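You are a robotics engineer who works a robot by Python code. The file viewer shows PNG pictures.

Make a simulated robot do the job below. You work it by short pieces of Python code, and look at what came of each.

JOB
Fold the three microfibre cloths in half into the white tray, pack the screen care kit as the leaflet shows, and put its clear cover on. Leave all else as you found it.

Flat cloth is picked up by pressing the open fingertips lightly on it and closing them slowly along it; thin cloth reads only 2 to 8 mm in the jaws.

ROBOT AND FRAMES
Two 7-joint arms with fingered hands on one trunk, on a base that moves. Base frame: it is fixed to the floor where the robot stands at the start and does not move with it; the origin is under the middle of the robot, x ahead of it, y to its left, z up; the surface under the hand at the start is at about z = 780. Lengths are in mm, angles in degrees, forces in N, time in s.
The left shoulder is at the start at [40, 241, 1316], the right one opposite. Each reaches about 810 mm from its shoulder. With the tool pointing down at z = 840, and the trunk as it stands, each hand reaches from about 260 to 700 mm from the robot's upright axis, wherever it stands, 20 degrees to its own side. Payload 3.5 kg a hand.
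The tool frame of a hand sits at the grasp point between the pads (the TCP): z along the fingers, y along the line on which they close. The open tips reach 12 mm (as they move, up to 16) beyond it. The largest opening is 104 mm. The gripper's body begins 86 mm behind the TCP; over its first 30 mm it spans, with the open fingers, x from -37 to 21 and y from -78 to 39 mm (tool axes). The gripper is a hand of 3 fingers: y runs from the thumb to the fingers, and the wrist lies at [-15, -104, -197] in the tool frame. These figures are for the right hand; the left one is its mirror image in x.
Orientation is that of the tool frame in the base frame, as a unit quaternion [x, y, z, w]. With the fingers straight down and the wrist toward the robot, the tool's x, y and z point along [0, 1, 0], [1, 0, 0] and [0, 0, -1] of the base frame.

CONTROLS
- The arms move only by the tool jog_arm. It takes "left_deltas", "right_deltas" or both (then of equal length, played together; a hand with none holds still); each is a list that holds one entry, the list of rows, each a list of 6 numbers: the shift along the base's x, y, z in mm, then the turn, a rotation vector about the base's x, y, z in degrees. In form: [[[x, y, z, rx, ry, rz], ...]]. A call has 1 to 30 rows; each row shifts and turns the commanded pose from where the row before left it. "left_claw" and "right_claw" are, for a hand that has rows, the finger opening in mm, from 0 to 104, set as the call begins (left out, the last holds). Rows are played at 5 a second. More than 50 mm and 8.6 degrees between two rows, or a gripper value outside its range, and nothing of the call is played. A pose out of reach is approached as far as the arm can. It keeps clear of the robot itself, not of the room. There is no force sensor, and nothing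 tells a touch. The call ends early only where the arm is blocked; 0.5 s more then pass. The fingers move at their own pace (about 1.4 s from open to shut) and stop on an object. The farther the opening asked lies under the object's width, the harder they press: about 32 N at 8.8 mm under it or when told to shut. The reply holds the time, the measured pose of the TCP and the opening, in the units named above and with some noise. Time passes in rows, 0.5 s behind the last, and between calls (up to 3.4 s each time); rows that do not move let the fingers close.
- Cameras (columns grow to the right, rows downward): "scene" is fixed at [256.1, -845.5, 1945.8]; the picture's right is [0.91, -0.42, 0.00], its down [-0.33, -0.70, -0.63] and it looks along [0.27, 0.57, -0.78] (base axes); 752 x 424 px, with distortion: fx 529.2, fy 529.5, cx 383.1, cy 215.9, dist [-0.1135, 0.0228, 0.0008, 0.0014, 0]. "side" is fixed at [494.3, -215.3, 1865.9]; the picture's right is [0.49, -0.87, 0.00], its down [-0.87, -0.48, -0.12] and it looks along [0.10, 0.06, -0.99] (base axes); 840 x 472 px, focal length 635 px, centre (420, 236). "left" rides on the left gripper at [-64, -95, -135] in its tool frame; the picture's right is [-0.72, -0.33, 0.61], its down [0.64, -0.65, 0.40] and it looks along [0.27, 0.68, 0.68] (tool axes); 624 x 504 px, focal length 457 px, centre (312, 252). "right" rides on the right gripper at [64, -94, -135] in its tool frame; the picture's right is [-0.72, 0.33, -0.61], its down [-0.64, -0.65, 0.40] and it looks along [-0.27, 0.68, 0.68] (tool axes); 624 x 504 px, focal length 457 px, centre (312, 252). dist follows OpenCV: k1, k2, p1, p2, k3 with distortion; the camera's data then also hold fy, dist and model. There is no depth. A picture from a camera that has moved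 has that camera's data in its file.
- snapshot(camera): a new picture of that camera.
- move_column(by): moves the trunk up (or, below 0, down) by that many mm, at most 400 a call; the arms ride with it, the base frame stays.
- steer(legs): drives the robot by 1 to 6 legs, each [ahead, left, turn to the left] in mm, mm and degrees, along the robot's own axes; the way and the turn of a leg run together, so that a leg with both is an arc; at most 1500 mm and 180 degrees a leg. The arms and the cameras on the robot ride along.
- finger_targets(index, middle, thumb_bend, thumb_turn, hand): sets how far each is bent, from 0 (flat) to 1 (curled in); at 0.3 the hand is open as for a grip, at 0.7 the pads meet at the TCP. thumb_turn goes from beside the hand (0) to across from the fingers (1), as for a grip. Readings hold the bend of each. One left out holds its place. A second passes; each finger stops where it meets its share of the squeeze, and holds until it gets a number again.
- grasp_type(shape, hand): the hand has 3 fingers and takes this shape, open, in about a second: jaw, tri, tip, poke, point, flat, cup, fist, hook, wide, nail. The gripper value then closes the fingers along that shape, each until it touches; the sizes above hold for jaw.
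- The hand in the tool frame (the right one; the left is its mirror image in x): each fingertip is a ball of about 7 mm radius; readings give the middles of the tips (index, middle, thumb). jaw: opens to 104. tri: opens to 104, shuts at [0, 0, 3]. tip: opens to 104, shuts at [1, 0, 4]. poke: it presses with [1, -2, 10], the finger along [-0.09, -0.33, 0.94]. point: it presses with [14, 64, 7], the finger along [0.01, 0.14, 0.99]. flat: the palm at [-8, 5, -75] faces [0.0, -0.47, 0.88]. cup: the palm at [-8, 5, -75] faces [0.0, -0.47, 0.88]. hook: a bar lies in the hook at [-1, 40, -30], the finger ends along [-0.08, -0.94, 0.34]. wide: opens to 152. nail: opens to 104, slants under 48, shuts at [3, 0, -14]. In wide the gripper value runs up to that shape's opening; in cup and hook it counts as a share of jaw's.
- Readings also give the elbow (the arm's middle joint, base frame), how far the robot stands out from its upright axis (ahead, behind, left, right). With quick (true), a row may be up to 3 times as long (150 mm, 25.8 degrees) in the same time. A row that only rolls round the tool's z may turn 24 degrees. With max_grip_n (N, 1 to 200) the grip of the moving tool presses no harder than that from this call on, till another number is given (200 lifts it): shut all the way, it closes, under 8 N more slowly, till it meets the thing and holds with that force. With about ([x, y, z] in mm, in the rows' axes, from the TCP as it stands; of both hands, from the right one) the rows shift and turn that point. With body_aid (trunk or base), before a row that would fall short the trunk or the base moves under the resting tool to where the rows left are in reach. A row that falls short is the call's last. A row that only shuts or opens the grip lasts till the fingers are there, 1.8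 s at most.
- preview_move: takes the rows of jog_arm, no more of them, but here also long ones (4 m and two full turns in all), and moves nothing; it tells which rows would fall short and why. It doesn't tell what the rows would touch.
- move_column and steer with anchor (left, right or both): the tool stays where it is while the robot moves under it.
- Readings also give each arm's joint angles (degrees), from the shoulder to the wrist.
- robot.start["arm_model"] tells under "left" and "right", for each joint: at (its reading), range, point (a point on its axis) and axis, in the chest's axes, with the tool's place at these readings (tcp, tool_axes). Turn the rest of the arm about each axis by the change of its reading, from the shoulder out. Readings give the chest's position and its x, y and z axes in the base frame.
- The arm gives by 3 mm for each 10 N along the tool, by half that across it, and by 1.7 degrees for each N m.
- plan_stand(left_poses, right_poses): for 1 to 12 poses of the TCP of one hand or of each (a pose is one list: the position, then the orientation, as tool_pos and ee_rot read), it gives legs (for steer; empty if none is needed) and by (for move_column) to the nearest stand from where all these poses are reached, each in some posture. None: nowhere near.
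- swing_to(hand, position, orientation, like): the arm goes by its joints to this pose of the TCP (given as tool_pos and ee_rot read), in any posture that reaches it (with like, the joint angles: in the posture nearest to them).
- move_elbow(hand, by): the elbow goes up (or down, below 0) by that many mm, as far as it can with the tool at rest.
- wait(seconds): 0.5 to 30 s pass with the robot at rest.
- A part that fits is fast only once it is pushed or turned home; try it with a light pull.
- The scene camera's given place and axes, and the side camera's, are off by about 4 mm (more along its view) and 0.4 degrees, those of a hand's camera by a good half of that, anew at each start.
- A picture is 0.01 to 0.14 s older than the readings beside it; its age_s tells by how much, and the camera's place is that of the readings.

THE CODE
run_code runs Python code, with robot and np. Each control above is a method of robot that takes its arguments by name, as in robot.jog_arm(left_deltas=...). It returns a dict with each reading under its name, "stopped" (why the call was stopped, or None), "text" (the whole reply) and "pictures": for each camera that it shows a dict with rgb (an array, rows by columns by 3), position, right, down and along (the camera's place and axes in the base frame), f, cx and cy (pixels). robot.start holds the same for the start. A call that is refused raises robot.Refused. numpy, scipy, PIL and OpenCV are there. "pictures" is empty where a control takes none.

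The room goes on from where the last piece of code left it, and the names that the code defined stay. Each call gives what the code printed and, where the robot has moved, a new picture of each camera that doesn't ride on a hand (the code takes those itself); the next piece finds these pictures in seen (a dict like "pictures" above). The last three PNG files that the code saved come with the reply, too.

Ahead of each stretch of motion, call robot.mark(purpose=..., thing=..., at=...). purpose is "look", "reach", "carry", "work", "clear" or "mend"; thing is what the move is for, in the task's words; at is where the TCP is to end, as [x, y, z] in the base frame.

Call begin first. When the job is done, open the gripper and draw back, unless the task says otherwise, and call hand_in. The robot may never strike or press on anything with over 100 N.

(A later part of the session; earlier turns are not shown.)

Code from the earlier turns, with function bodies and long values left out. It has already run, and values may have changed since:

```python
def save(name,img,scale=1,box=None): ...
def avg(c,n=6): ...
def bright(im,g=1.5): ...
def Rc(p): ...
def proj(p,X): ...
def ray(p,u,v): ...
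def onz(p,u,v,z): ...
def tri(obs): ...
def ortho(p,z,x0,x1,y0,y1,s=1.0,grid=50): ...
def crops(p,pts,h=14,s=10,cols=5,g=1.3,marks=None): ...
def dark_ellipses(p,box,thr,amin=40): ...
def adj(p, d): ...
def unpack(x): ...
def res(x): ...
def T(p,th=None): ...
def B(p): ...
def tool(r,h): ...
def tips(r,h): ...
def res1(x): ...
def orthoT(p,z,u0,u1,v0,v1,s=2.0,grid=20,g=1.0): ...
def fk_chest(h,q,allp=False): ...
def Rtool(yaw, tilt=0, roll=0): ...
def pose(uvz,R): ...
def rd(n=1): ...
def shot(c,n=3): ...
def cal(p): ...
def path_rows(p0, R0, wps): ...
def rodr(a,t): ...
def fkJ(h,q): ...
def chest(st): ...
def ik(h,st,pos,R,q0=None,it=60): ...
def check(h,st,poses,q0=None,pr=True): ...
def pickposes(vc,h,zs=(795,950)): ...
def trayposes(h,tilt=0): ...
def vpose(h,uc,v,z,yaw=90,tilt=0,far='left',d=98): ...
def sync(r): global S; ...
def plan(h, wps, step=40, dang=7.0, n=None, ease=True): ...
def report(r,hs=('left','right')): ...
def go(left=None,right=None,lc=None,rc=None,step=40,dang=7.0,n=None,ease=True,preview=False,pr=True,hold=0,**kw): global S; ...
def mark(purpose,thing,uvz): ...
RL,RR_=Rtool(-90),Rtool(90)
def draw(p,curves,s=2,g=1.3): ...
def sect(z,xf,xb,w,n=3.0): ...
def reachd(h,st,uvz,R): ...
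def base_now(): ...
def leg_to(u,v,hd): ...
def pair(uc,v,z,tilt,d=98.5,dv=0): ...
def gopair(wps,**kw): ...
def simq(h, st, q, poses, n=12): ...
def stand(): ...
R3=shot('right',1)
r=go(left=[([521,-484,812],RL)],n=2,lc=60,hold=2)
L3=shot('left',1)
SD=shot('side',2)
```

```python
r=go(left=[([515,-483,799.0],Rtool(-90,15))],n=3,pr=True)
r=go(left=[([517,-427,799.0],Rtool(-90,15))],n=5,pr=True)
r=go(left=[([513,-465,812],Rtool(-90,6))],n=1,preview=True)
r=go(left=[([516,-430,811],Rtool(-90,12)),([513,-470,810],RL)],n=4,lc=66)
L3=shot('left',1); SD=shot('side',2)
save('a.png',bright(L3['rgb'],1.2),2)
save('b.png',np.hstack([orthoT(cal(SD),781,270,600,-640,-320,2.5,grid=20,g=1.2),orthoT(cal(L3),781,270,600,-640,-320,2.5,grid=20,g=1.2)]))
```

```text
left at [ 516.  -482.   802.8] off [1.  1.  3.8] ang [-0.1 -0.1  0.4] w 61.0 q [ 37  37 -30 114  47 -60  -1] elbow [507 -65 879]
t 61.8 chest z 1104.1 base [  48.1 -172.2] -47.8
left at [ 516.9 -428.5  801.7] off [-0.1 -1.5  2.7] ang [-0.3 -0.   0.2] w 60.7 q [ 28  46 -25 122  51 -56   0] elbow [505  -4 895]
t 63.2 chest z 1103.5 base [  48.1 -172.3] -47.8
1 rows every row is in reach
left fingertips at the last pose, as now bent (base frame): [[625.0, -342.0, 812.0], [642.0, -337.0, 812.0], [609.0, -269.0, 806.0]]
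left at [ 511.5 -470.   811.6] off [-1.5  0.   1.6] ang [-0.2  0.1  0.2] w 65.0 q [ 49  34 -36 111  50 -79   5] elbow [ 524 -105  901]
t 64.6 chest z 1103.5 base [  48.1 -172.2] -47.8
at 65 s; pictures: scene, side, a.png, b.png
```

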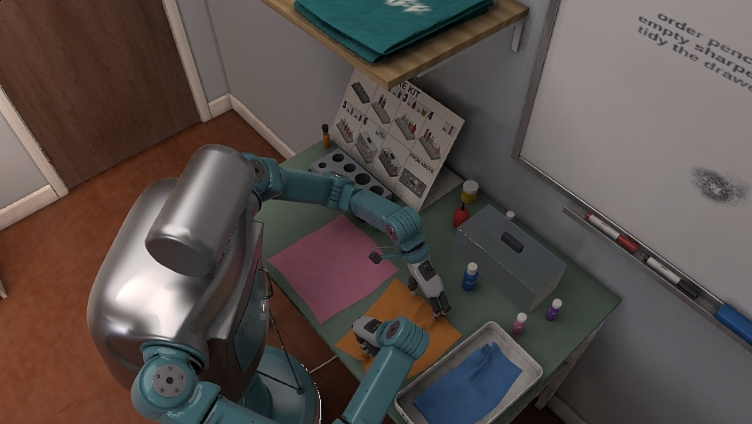

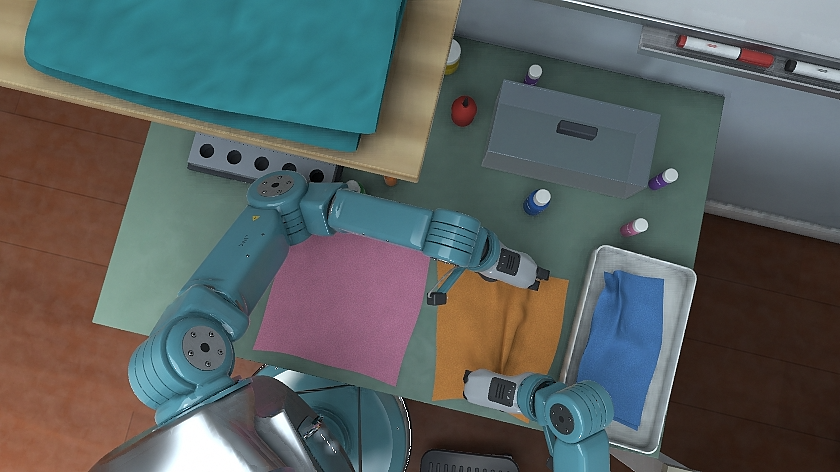

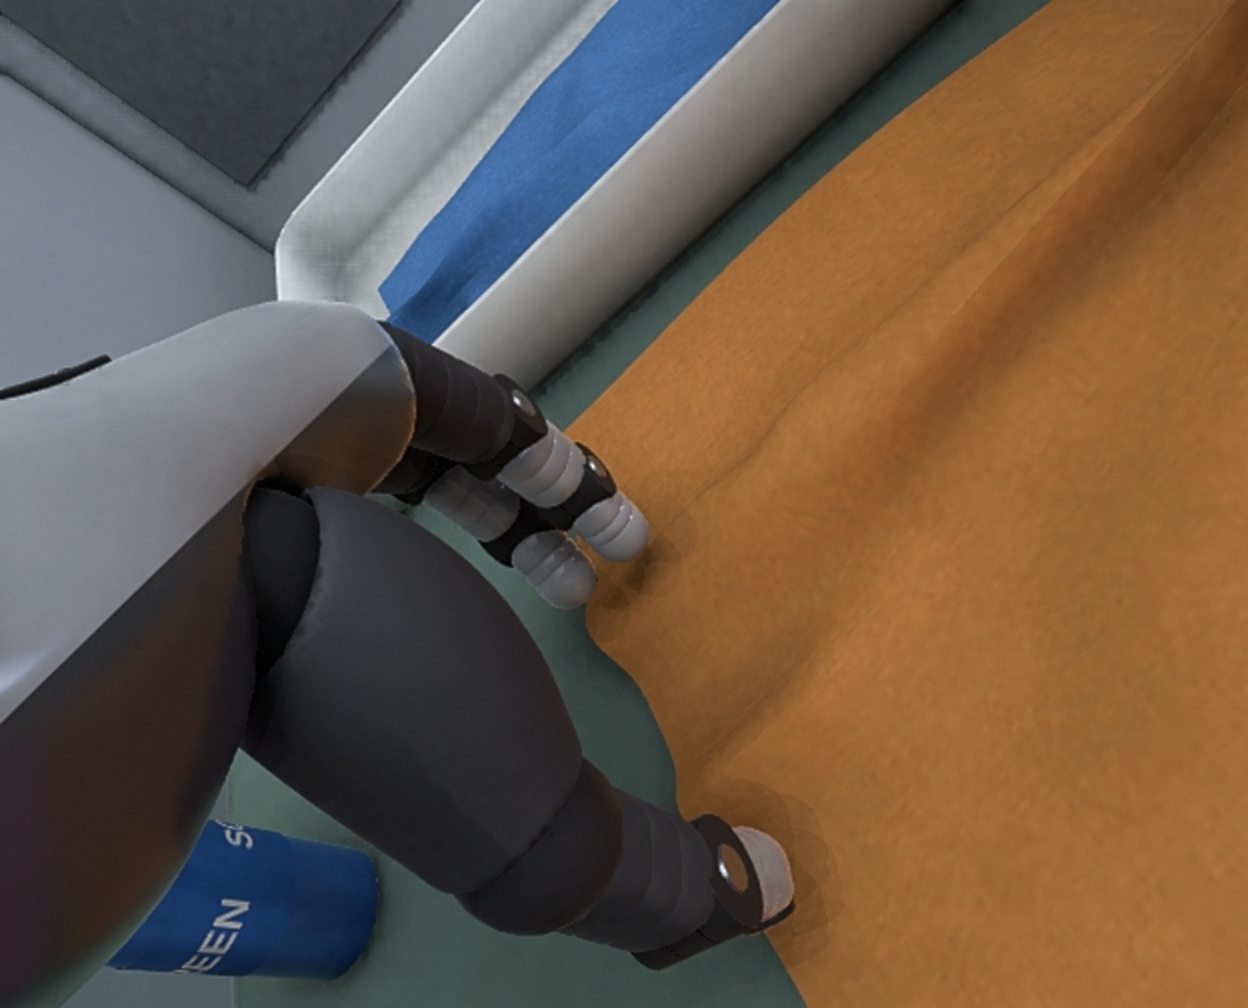

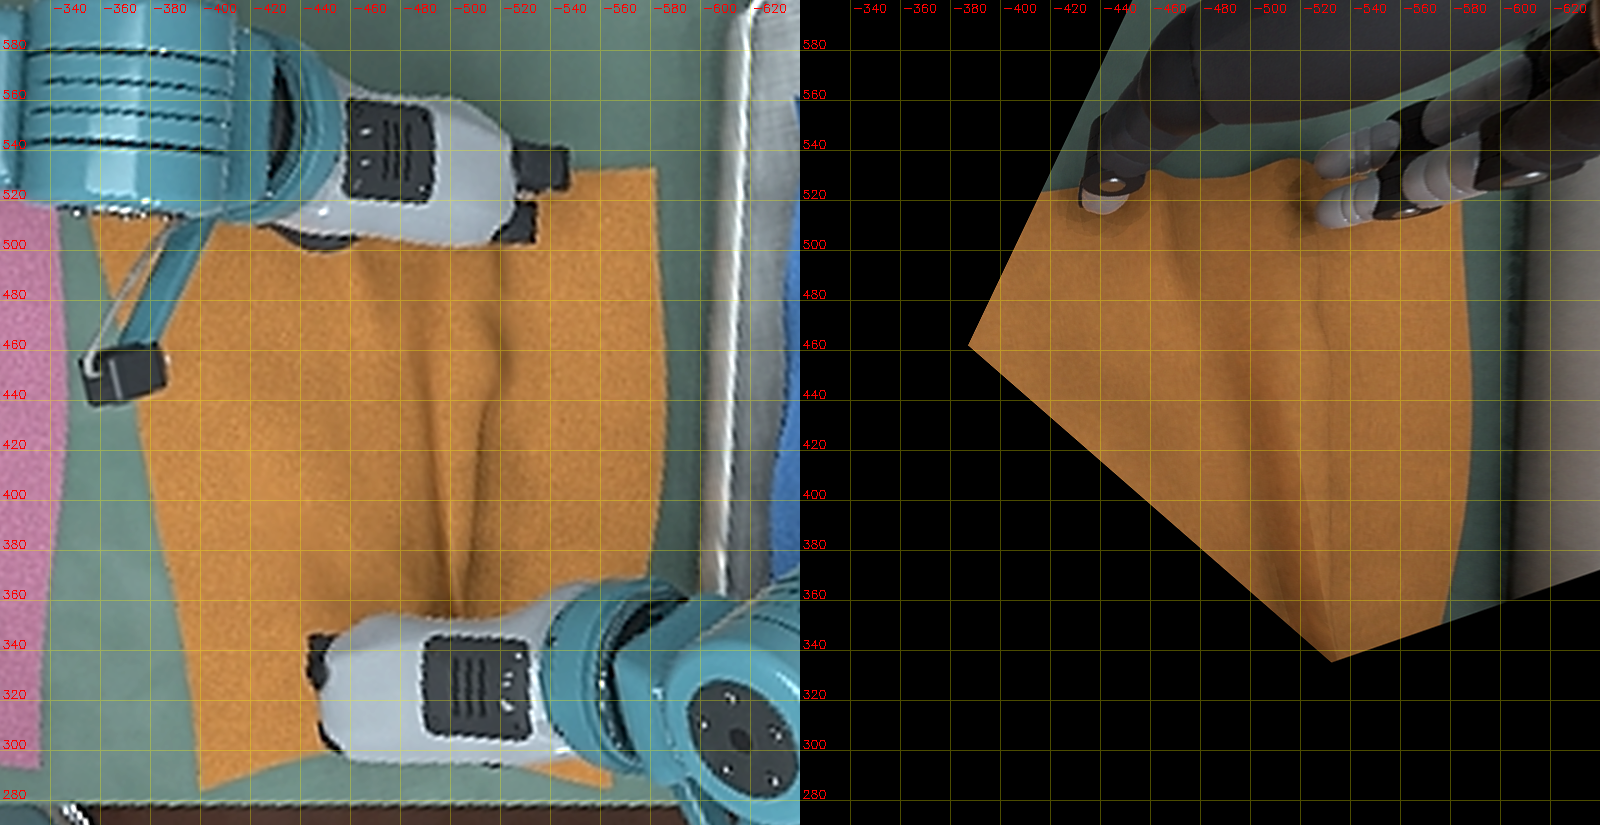

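```python
r=go(left=[([505,-475,789.0],RL)],n=3)
r=go(left=[([505,-475,789.2],RL)],n=1,lc=0,hold=4)
print(r['left_fingertips'])
L3=shot('left',1); SD=shot('side',1)
save('a.png',bright(L3['rgb'],1.2),2)
save('b.png',np.hstack([orthoT(cal(SD),781,270,600,-640,-320,2.5,grid=20,g=1.2),orthoT(cal(L3),781,270,600,-640,-320,2.5,grid=20,g=1.2)]))
```

```text
left at [ 504.7 -475.7  791.8] off [-0.3 -0.7  2.8] ang [-0.6 -0.1  0.4] w 64.4 q [ 47  33 -38 110  47 -76   5] elbow [ 519 -104  894]
t 65.4 chest z 1103.6 base [  48.1 -172.2] -47.8
left at [ 503.1 -475.9  792.4] off [-1.9 -0.9  3.2] ang [-0.6 -0.   0.3] w 45.7 q [ 47  33 -38 110  47 -76   5] elbow [ 519 -104  894]
t 66.9 chest z 1103.5 base [  48.1 -172.3] -47.8
[[-6.1, 25.7, 4.5], [11.7, 27.9, 4.1], [-0.3, -33.8, 3.2]]
at 67 s; pictures: scene, side, a.png, b.png
```

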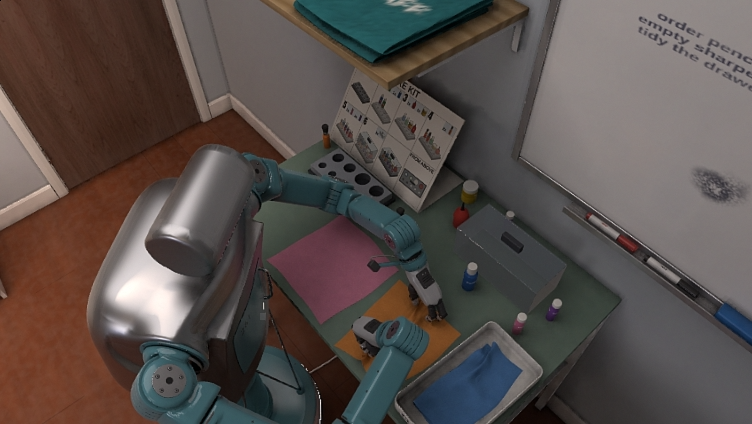

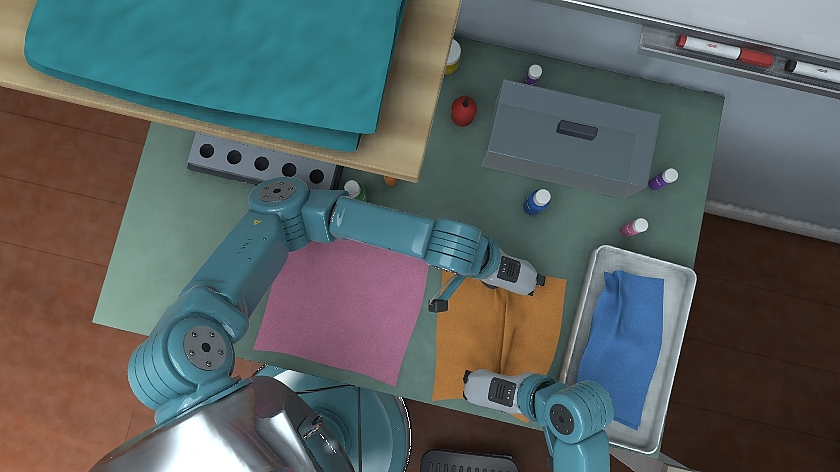

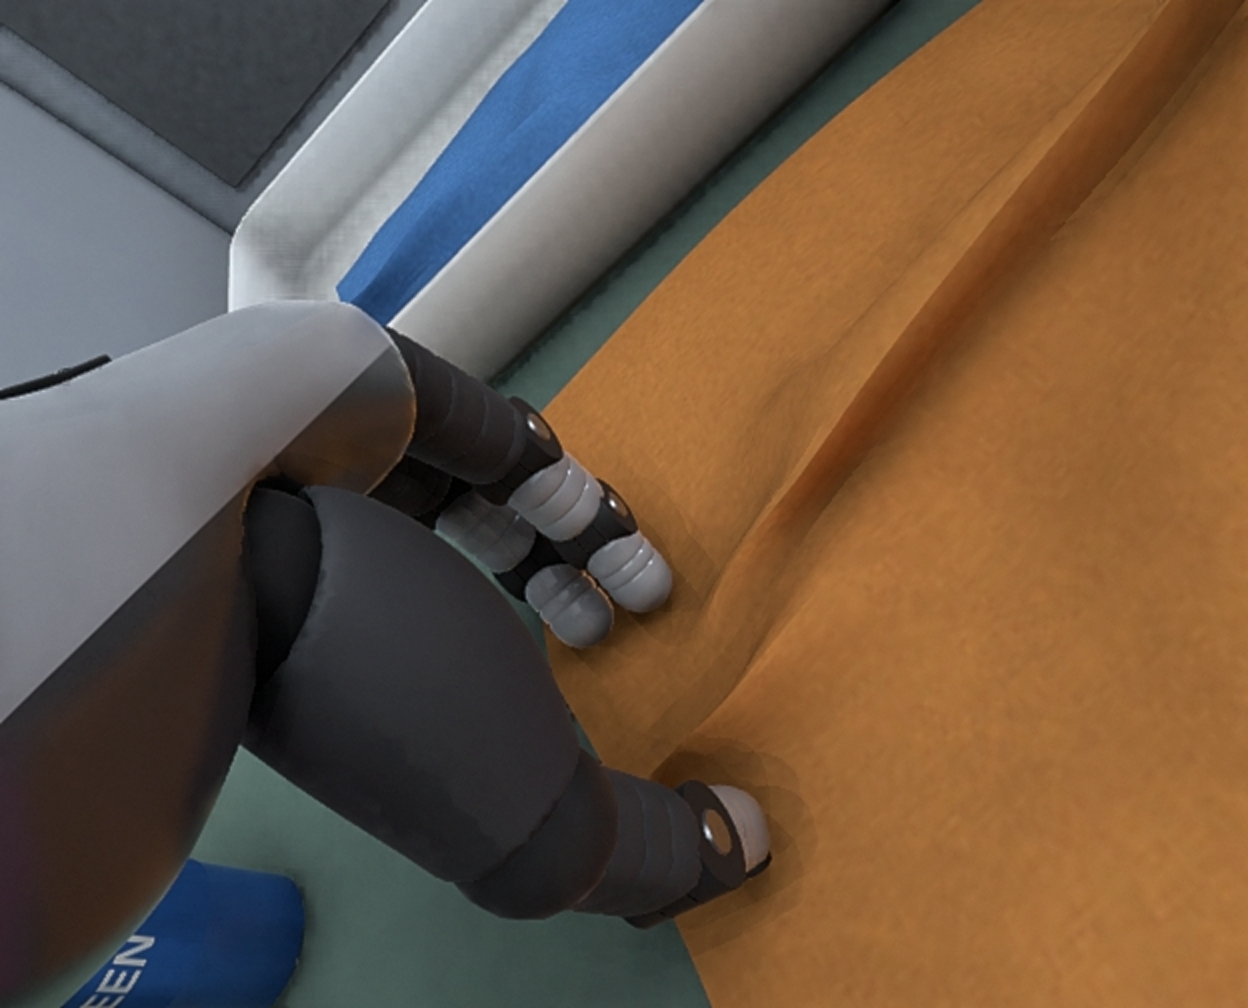

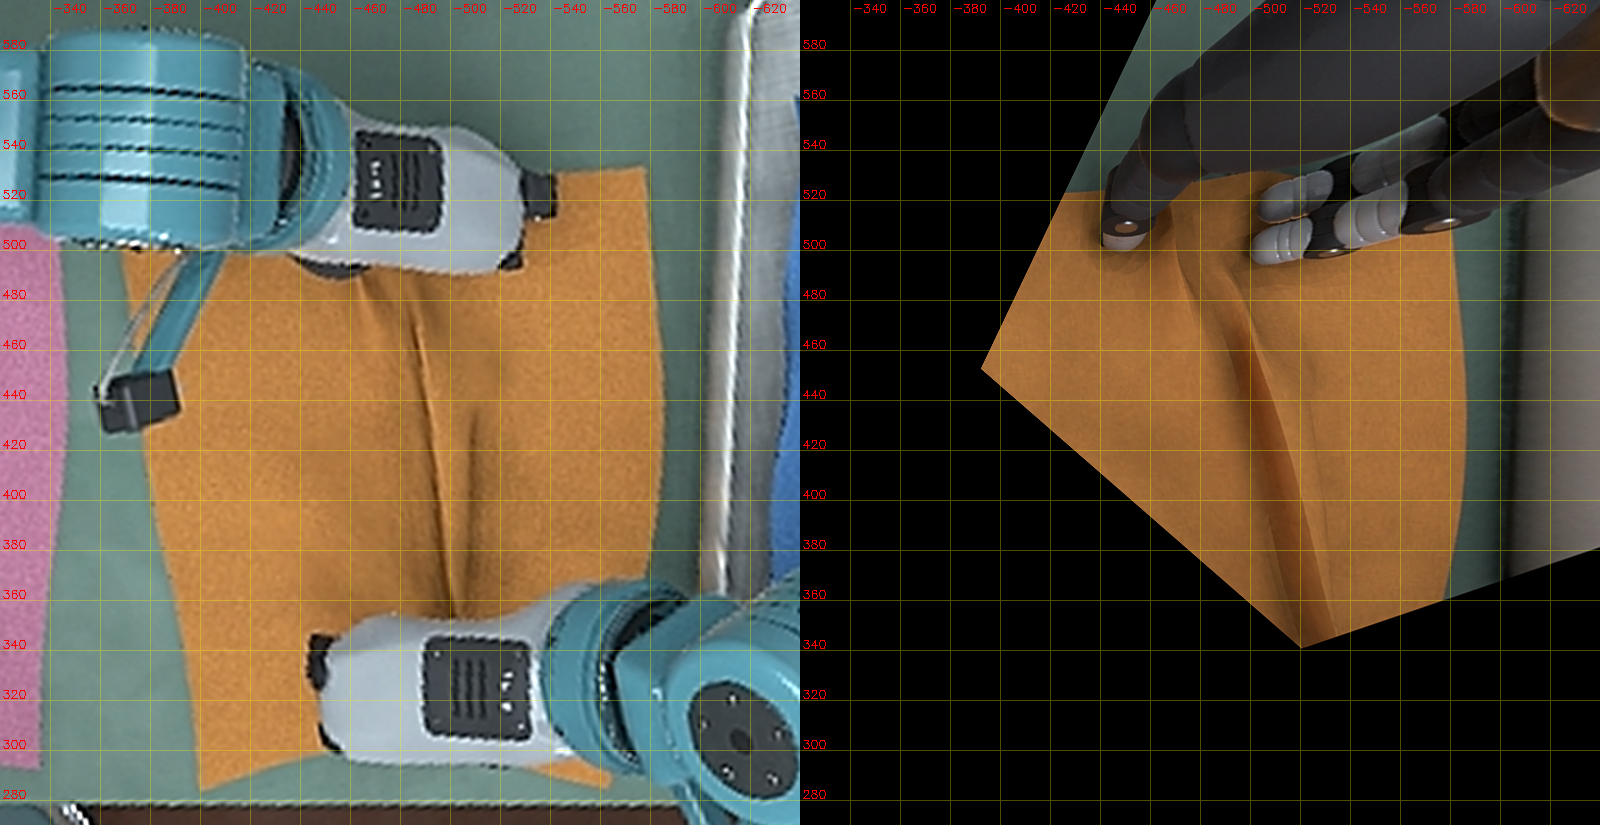

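```python
r=go(left=[([505,-474,790.0],RL)],n=1,lc=0,hold=6)
print(r['left_fingertips'])
L3=shot('left',1); SD=shot('side',1)
save('a.png',bright(L3['rgb'],1.2),2)
save('b.png',np.hstack([orthoT(cal(SD),781,270,600,-640,-320,2.5,grid=20,g=1.2),orthoT(cal(L3),781,270,600,-640,-320,2.5,grid=20,g=1.2)]))
```

```text
left at [ 502.2 -473.7  792.3] off [-2.8  0.3  2.3] ang [-0.5  0.1  0.2] w 5.4 q [ 47  33 -38 110  47 -76   5] elbow [ 519 -104  894]
t 69.3 chest z 1103.5 base [  48.1 -172.2] -47.8
[[-5.7, 0.9, 3.2], [10.1, 8.1, 1.3], [0.5, -11.2, 0.6]]
at 70 s; pictures: scene, side, a.png, b.png
```

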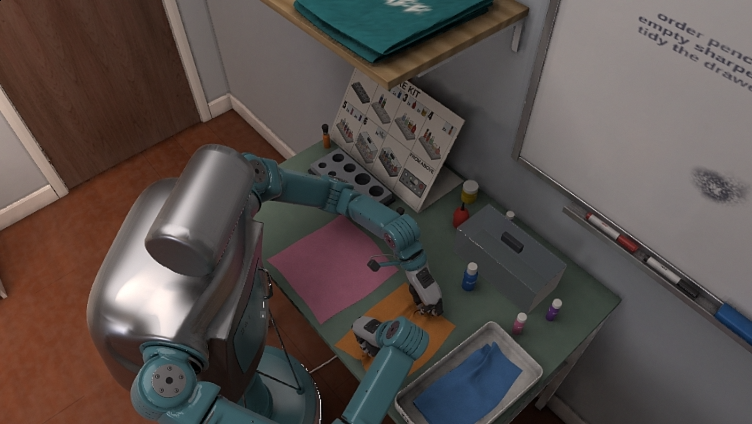

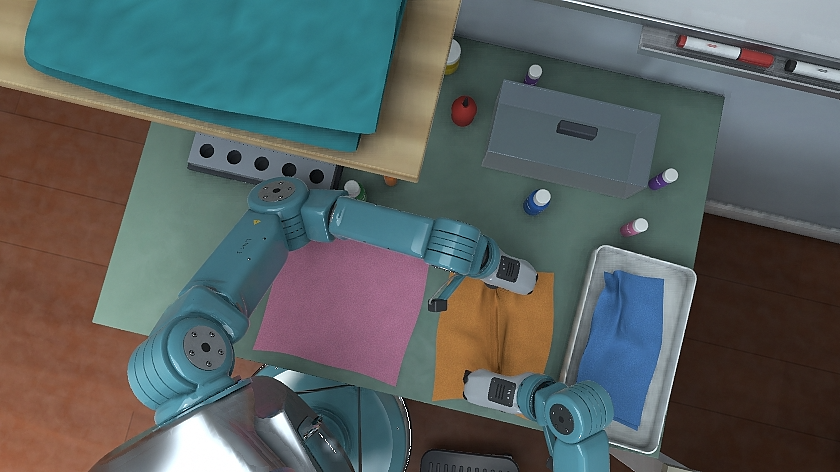

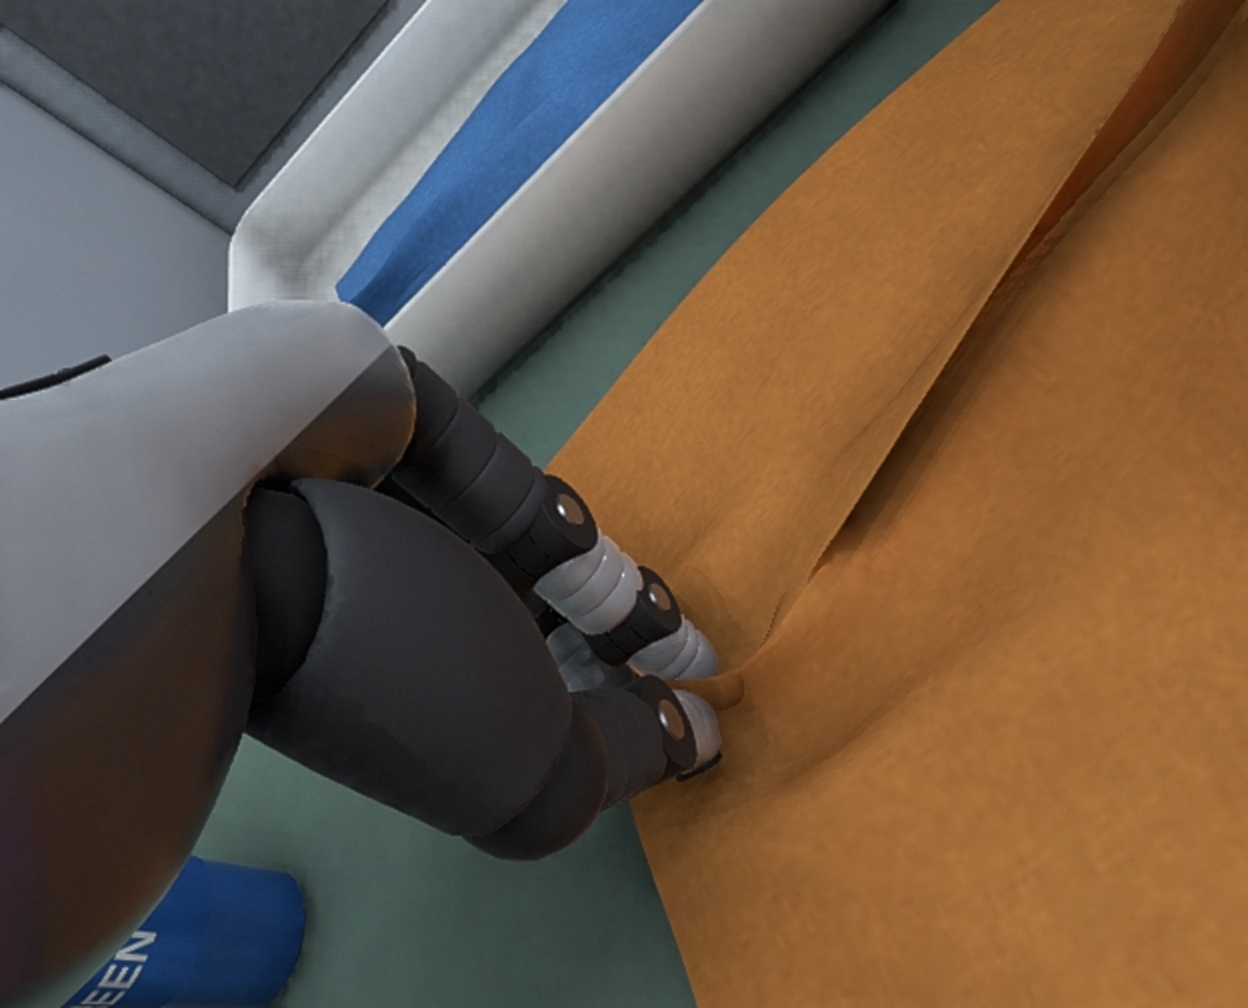

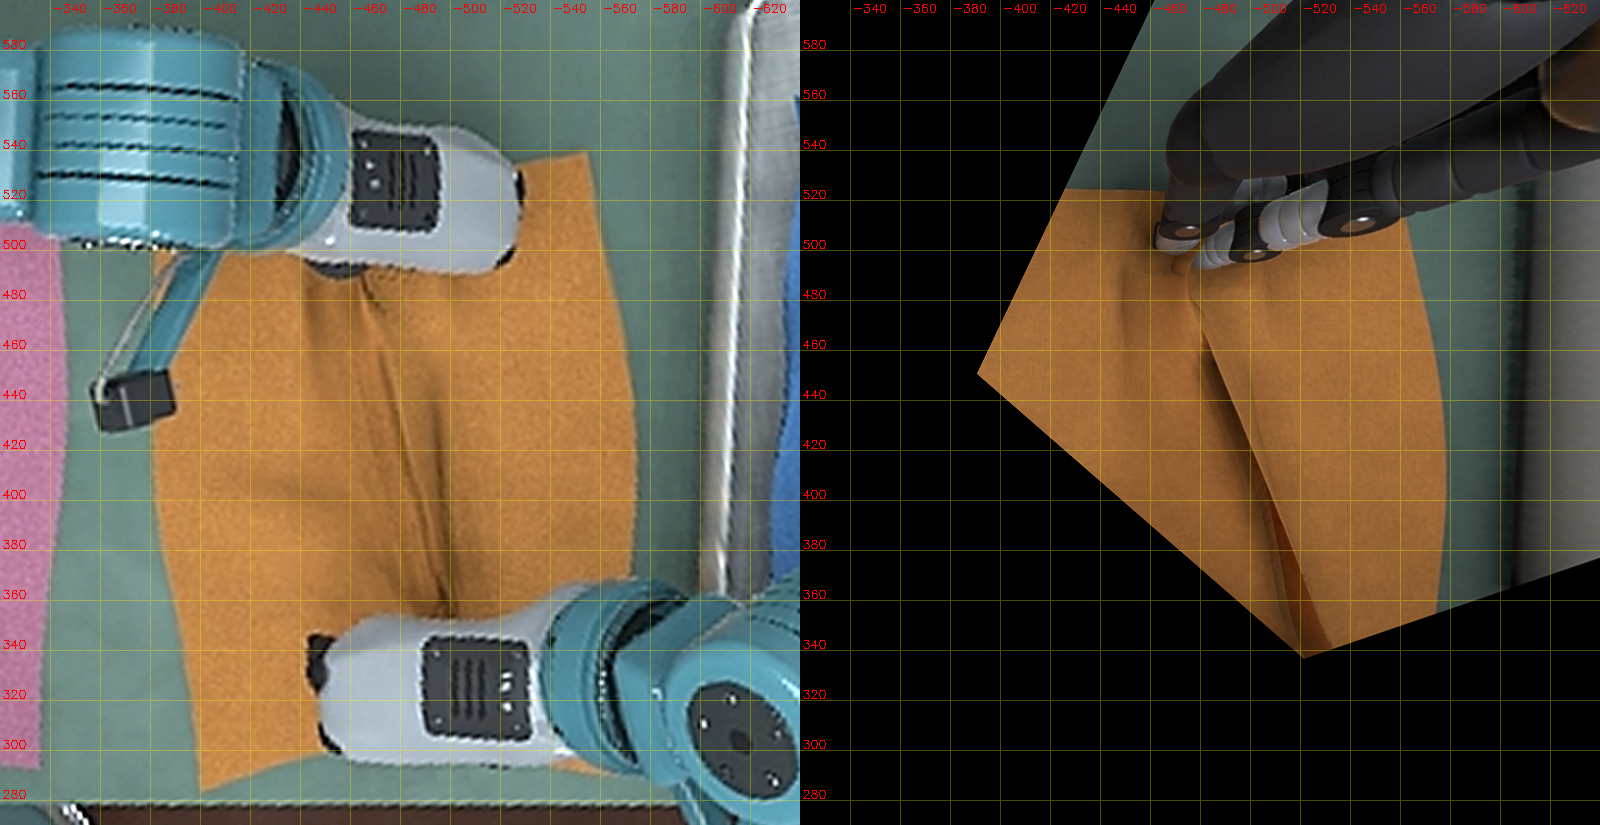

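```python
mark('carry','orange microfibre cloth',[543,-750,908])
def pair2(uc,v,z,tilt,d=96,yaw=-3):
    a=np.radians(yaw); du,dv=d*np.cos(a),d*np.sin(a)
    return ([uc+du,v+dv,z],Rtool(-90+yaw,tilt)),([uc-du,v-dv,z],Rtool(90+yaw,-tilt))
w=[pair2(422,-478,860,2,92,0),pair2(430,-520,935,10,95,0),pair2(443,-660,938,24),pair2(443,-747,912,30)]
gopair(w,preview=True,step=30)
r=gopair(w,step=30)
L3=shot('left',1); R3=shot('right',1); SC=shot('scene',2)
save('a.png',bright(np.hstack([L3['rgb'],R3['rgb']]),1.2),1.4)
save('b.png',bright(SC['rgb'],1.6)[280:424,400:580],6)
```

```text
15 rows every row is in reach
left fingertips at the last pose, as now bent (base frame): [[719.0, -576.0, 910.0], [737.0, -577.0, 915.0], [723.0, -564.0, 905.0]]
right fingertips at the last pose, as now bent (base frame): [[533.0, -620.0, 910.0], [550.0, -618.0, 910.0], [540.0, -630.0, 916.0]]
left at [ 538.5 -750.6  912.3] off [-0.4  1.4  0.3] ang [-0.2  0.2  0. ] w 0.0 q [ 76   0 -34  49  58 -42 -28] elbow [ 472 -304  981]
right at [ 348.3 -741.   911.9] off [ 1.2  1.  -0.1] ang [-0.2 -0.   0.1] w 0.0 q [ 100   17  -75   58   87 -101  -94] elbow [  96 -668 1090]
t 73.7 chest z 1103.0 base [  48.1 -172.3] -47.8
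at 74 s; pictures: scene, side, a.png, b.png
```

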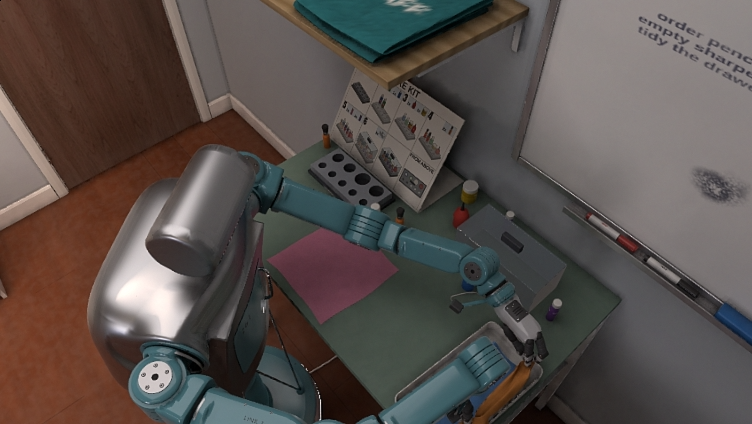

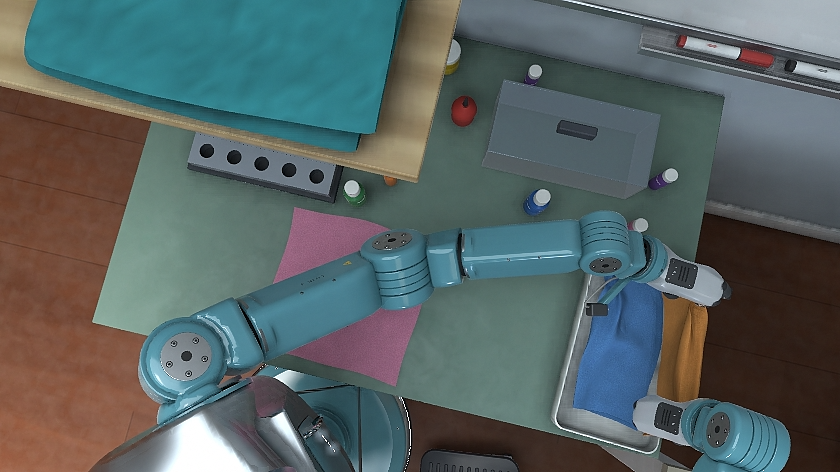

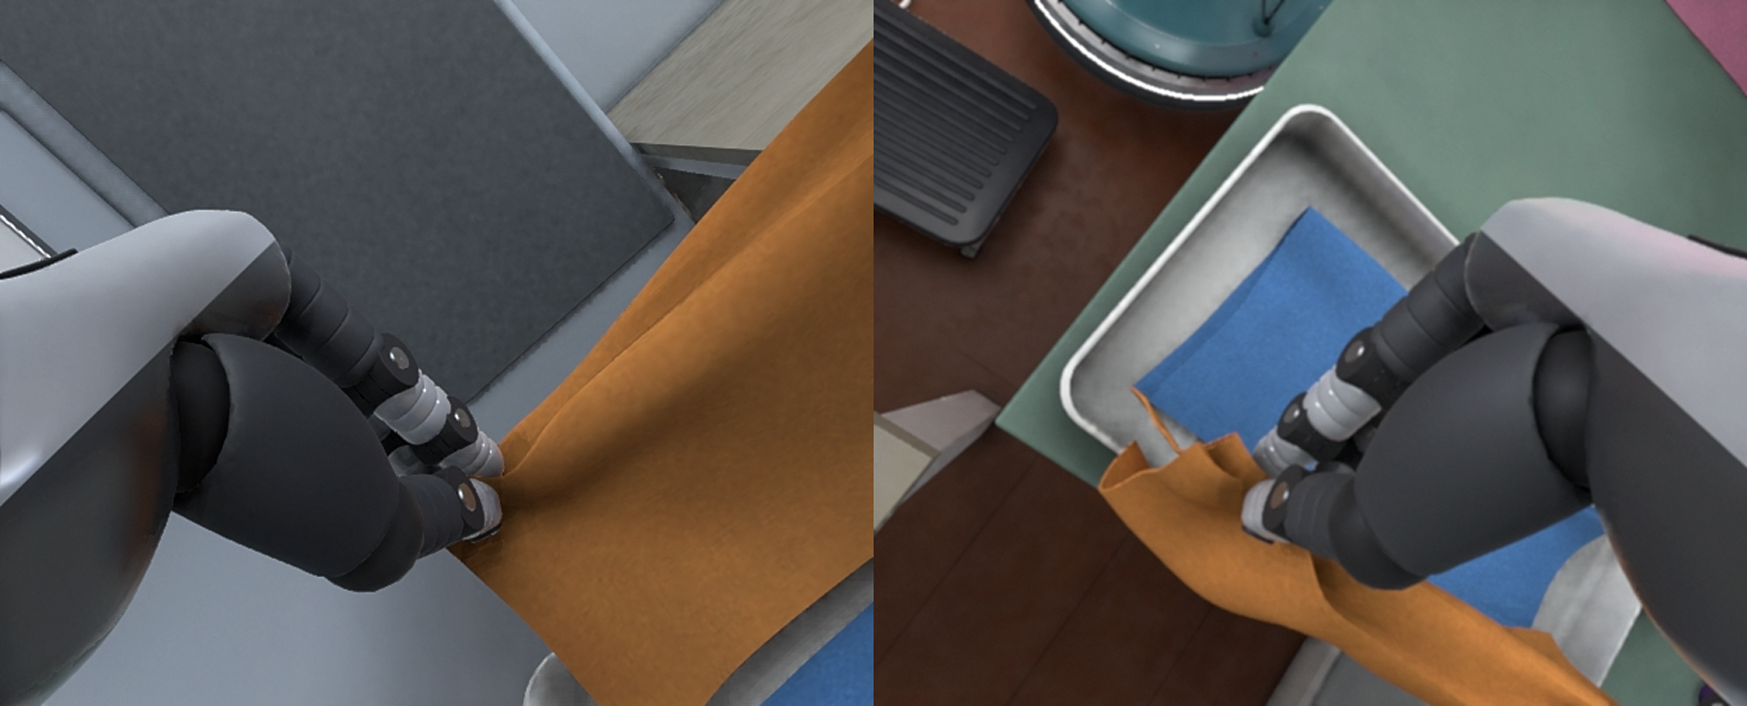

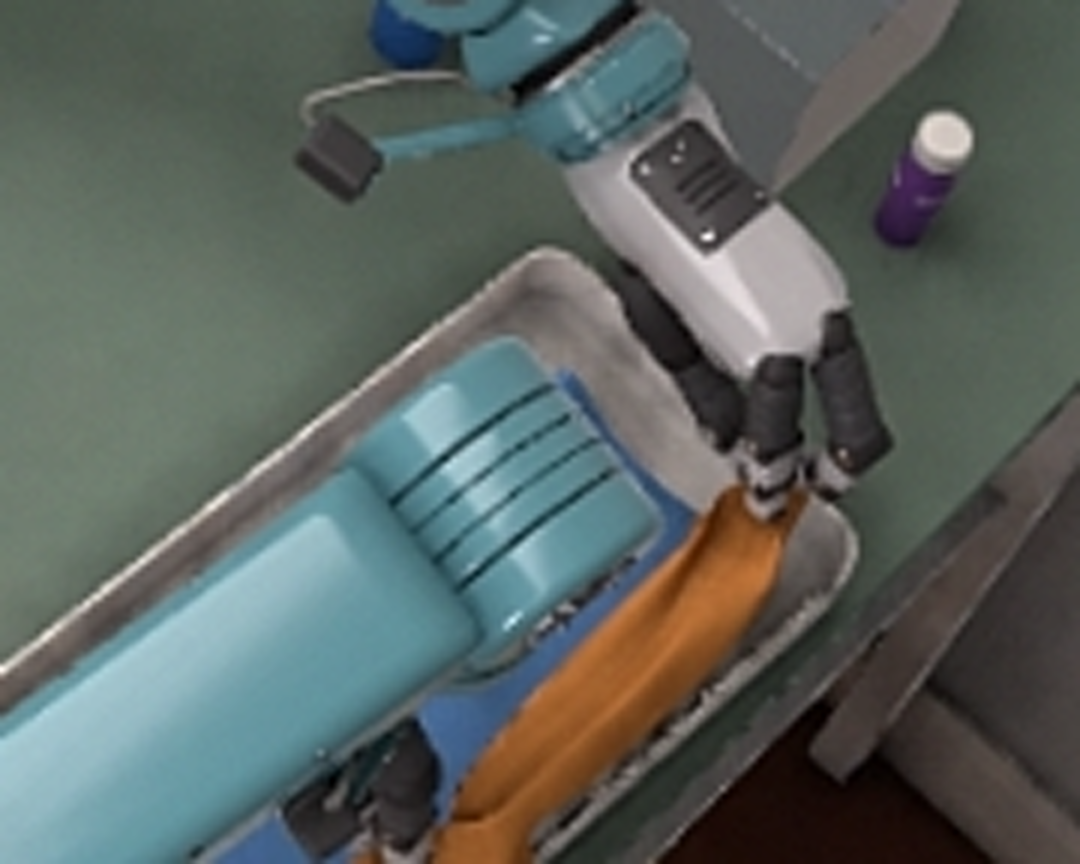

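```python
mark('work','orange microfibre cloth',[539,-668,812])
r=gopair([pair2(443,-715,862,26),pair2(443,-662,812,12)],step=18)
L3=shot('left',1); R3=shot('right',1); SD=shot('side',2)
save('a.png',bright(np.hstack([L3['rgb'],R3['rgb']]),1.2),1.4)
save('b.png',orthoT(cal(SD),790,270,630,-820,-580,2.5,grid=50,g=1.2))
```

```text
left at [ 537.5 -665.5  812.4] off [-1.4  1.5  0.4] ang [-0.4 -0.2  0.2] w 0.0 q [ 66   8 -39  63  50 -56 -17] elbow [ 488 -255  937]
right at [ 347.8 -657.2  812.2] off [ 0.7 -0.3  0.2] ang [-0.1 -0.5  0.1] w 0.0 q [ 86  18 -72  62  95 -94 -92] elbow [  84 -664 1022]
t 76.6 chest z 1103.7 base [  48.1 -172.3] -47.8
at 77 s; pictures: scene, side, a.png, b.png
```

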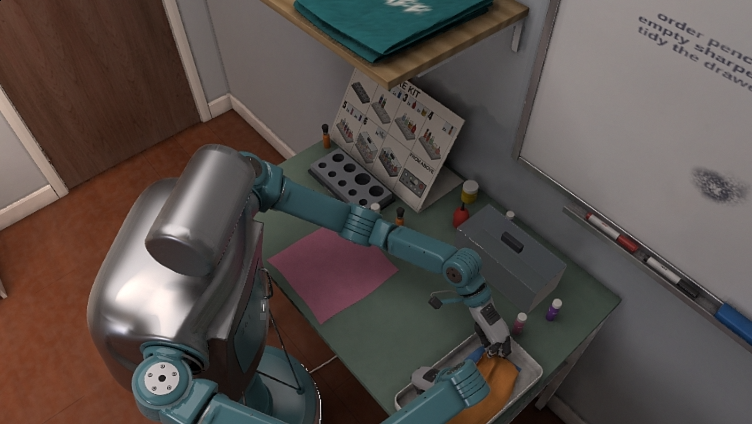

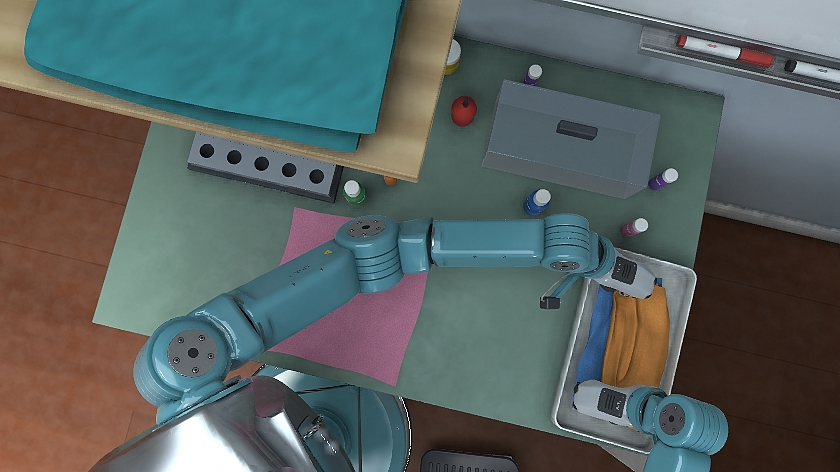

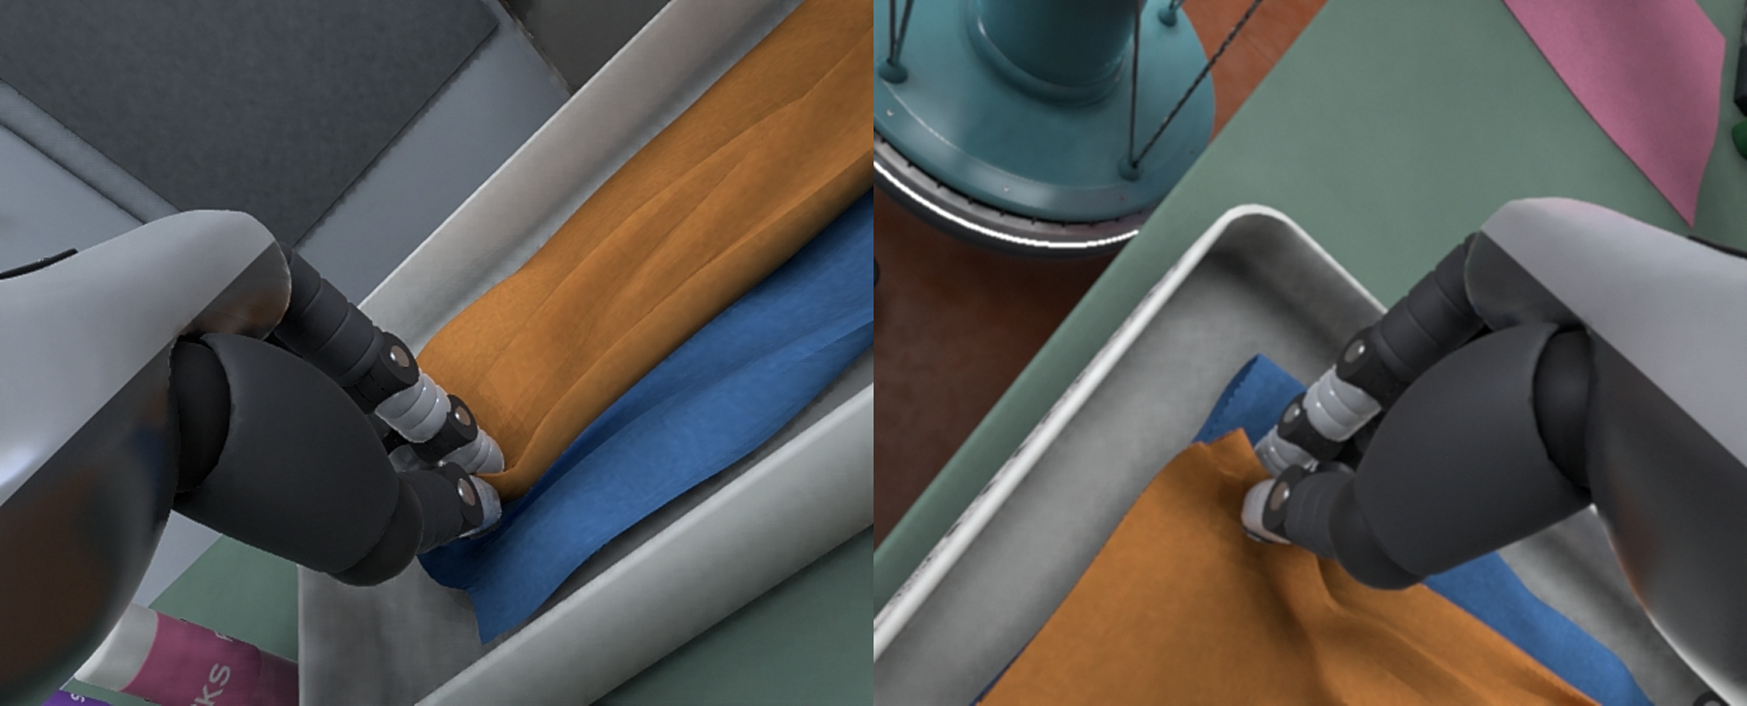

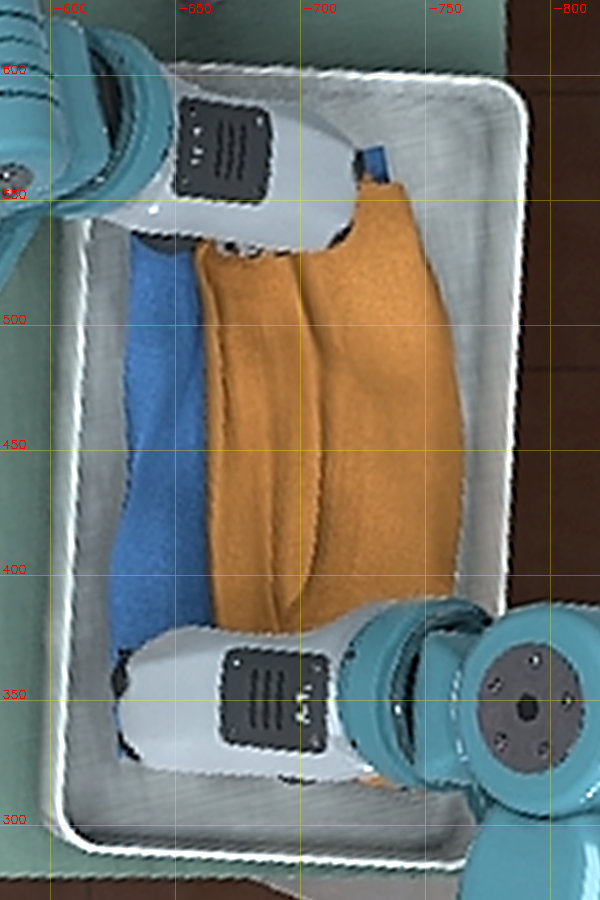

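```python
r=gopair([pair2(443,-650,811,12)],n=2,pr=False)
mark('clear','orange microfibre cloth',[539,-600,890])
r=gopair([pair2(443,-650,813,12)],n=1,lc=22,rc=22,pr=False)
r=gopair([pair2(443,-643,832,12),pair2(443,-628,858,12),pair2(443,-570,900,6)],step=16)
L3=shot('left',1); R3=shot('right',1); SD=shot('side',2); SC=shot('scene',2)
save('a.png',bright(np.hstack([L3['rgb'],R3['rgb']]),1.2),1.4)
save('b.png',orthoT(cal(SD),790,270,630,-820,-580,2.5,grid=50,g=1.2))
save('c.png',bright(SC['rgb'],1.6)[300:424,400:560],7)
```

```text
left at [ 539.  -573.2  900.8] off [0.1 1.9 0.8] ang [-0.4 -0.2  0. ] w 23.1 q [ 68  22 -37  90  54 -79  -4] elbow [ 536 -202  951]
right at [ 349.  -565.7  900.3] off [ 1.9 -0.7  0.3] ang [ 0.1 -0.4  0. ] w 22.4 q [ 90  18 -67  80 104 -97 -71] elbow [  87 -668 1038]
t 80.9 chest z 1103.0 base [  48.1 -172.3] -47.8
at 81 s; pictures: scene, side, a.png, b.png, c.png
```

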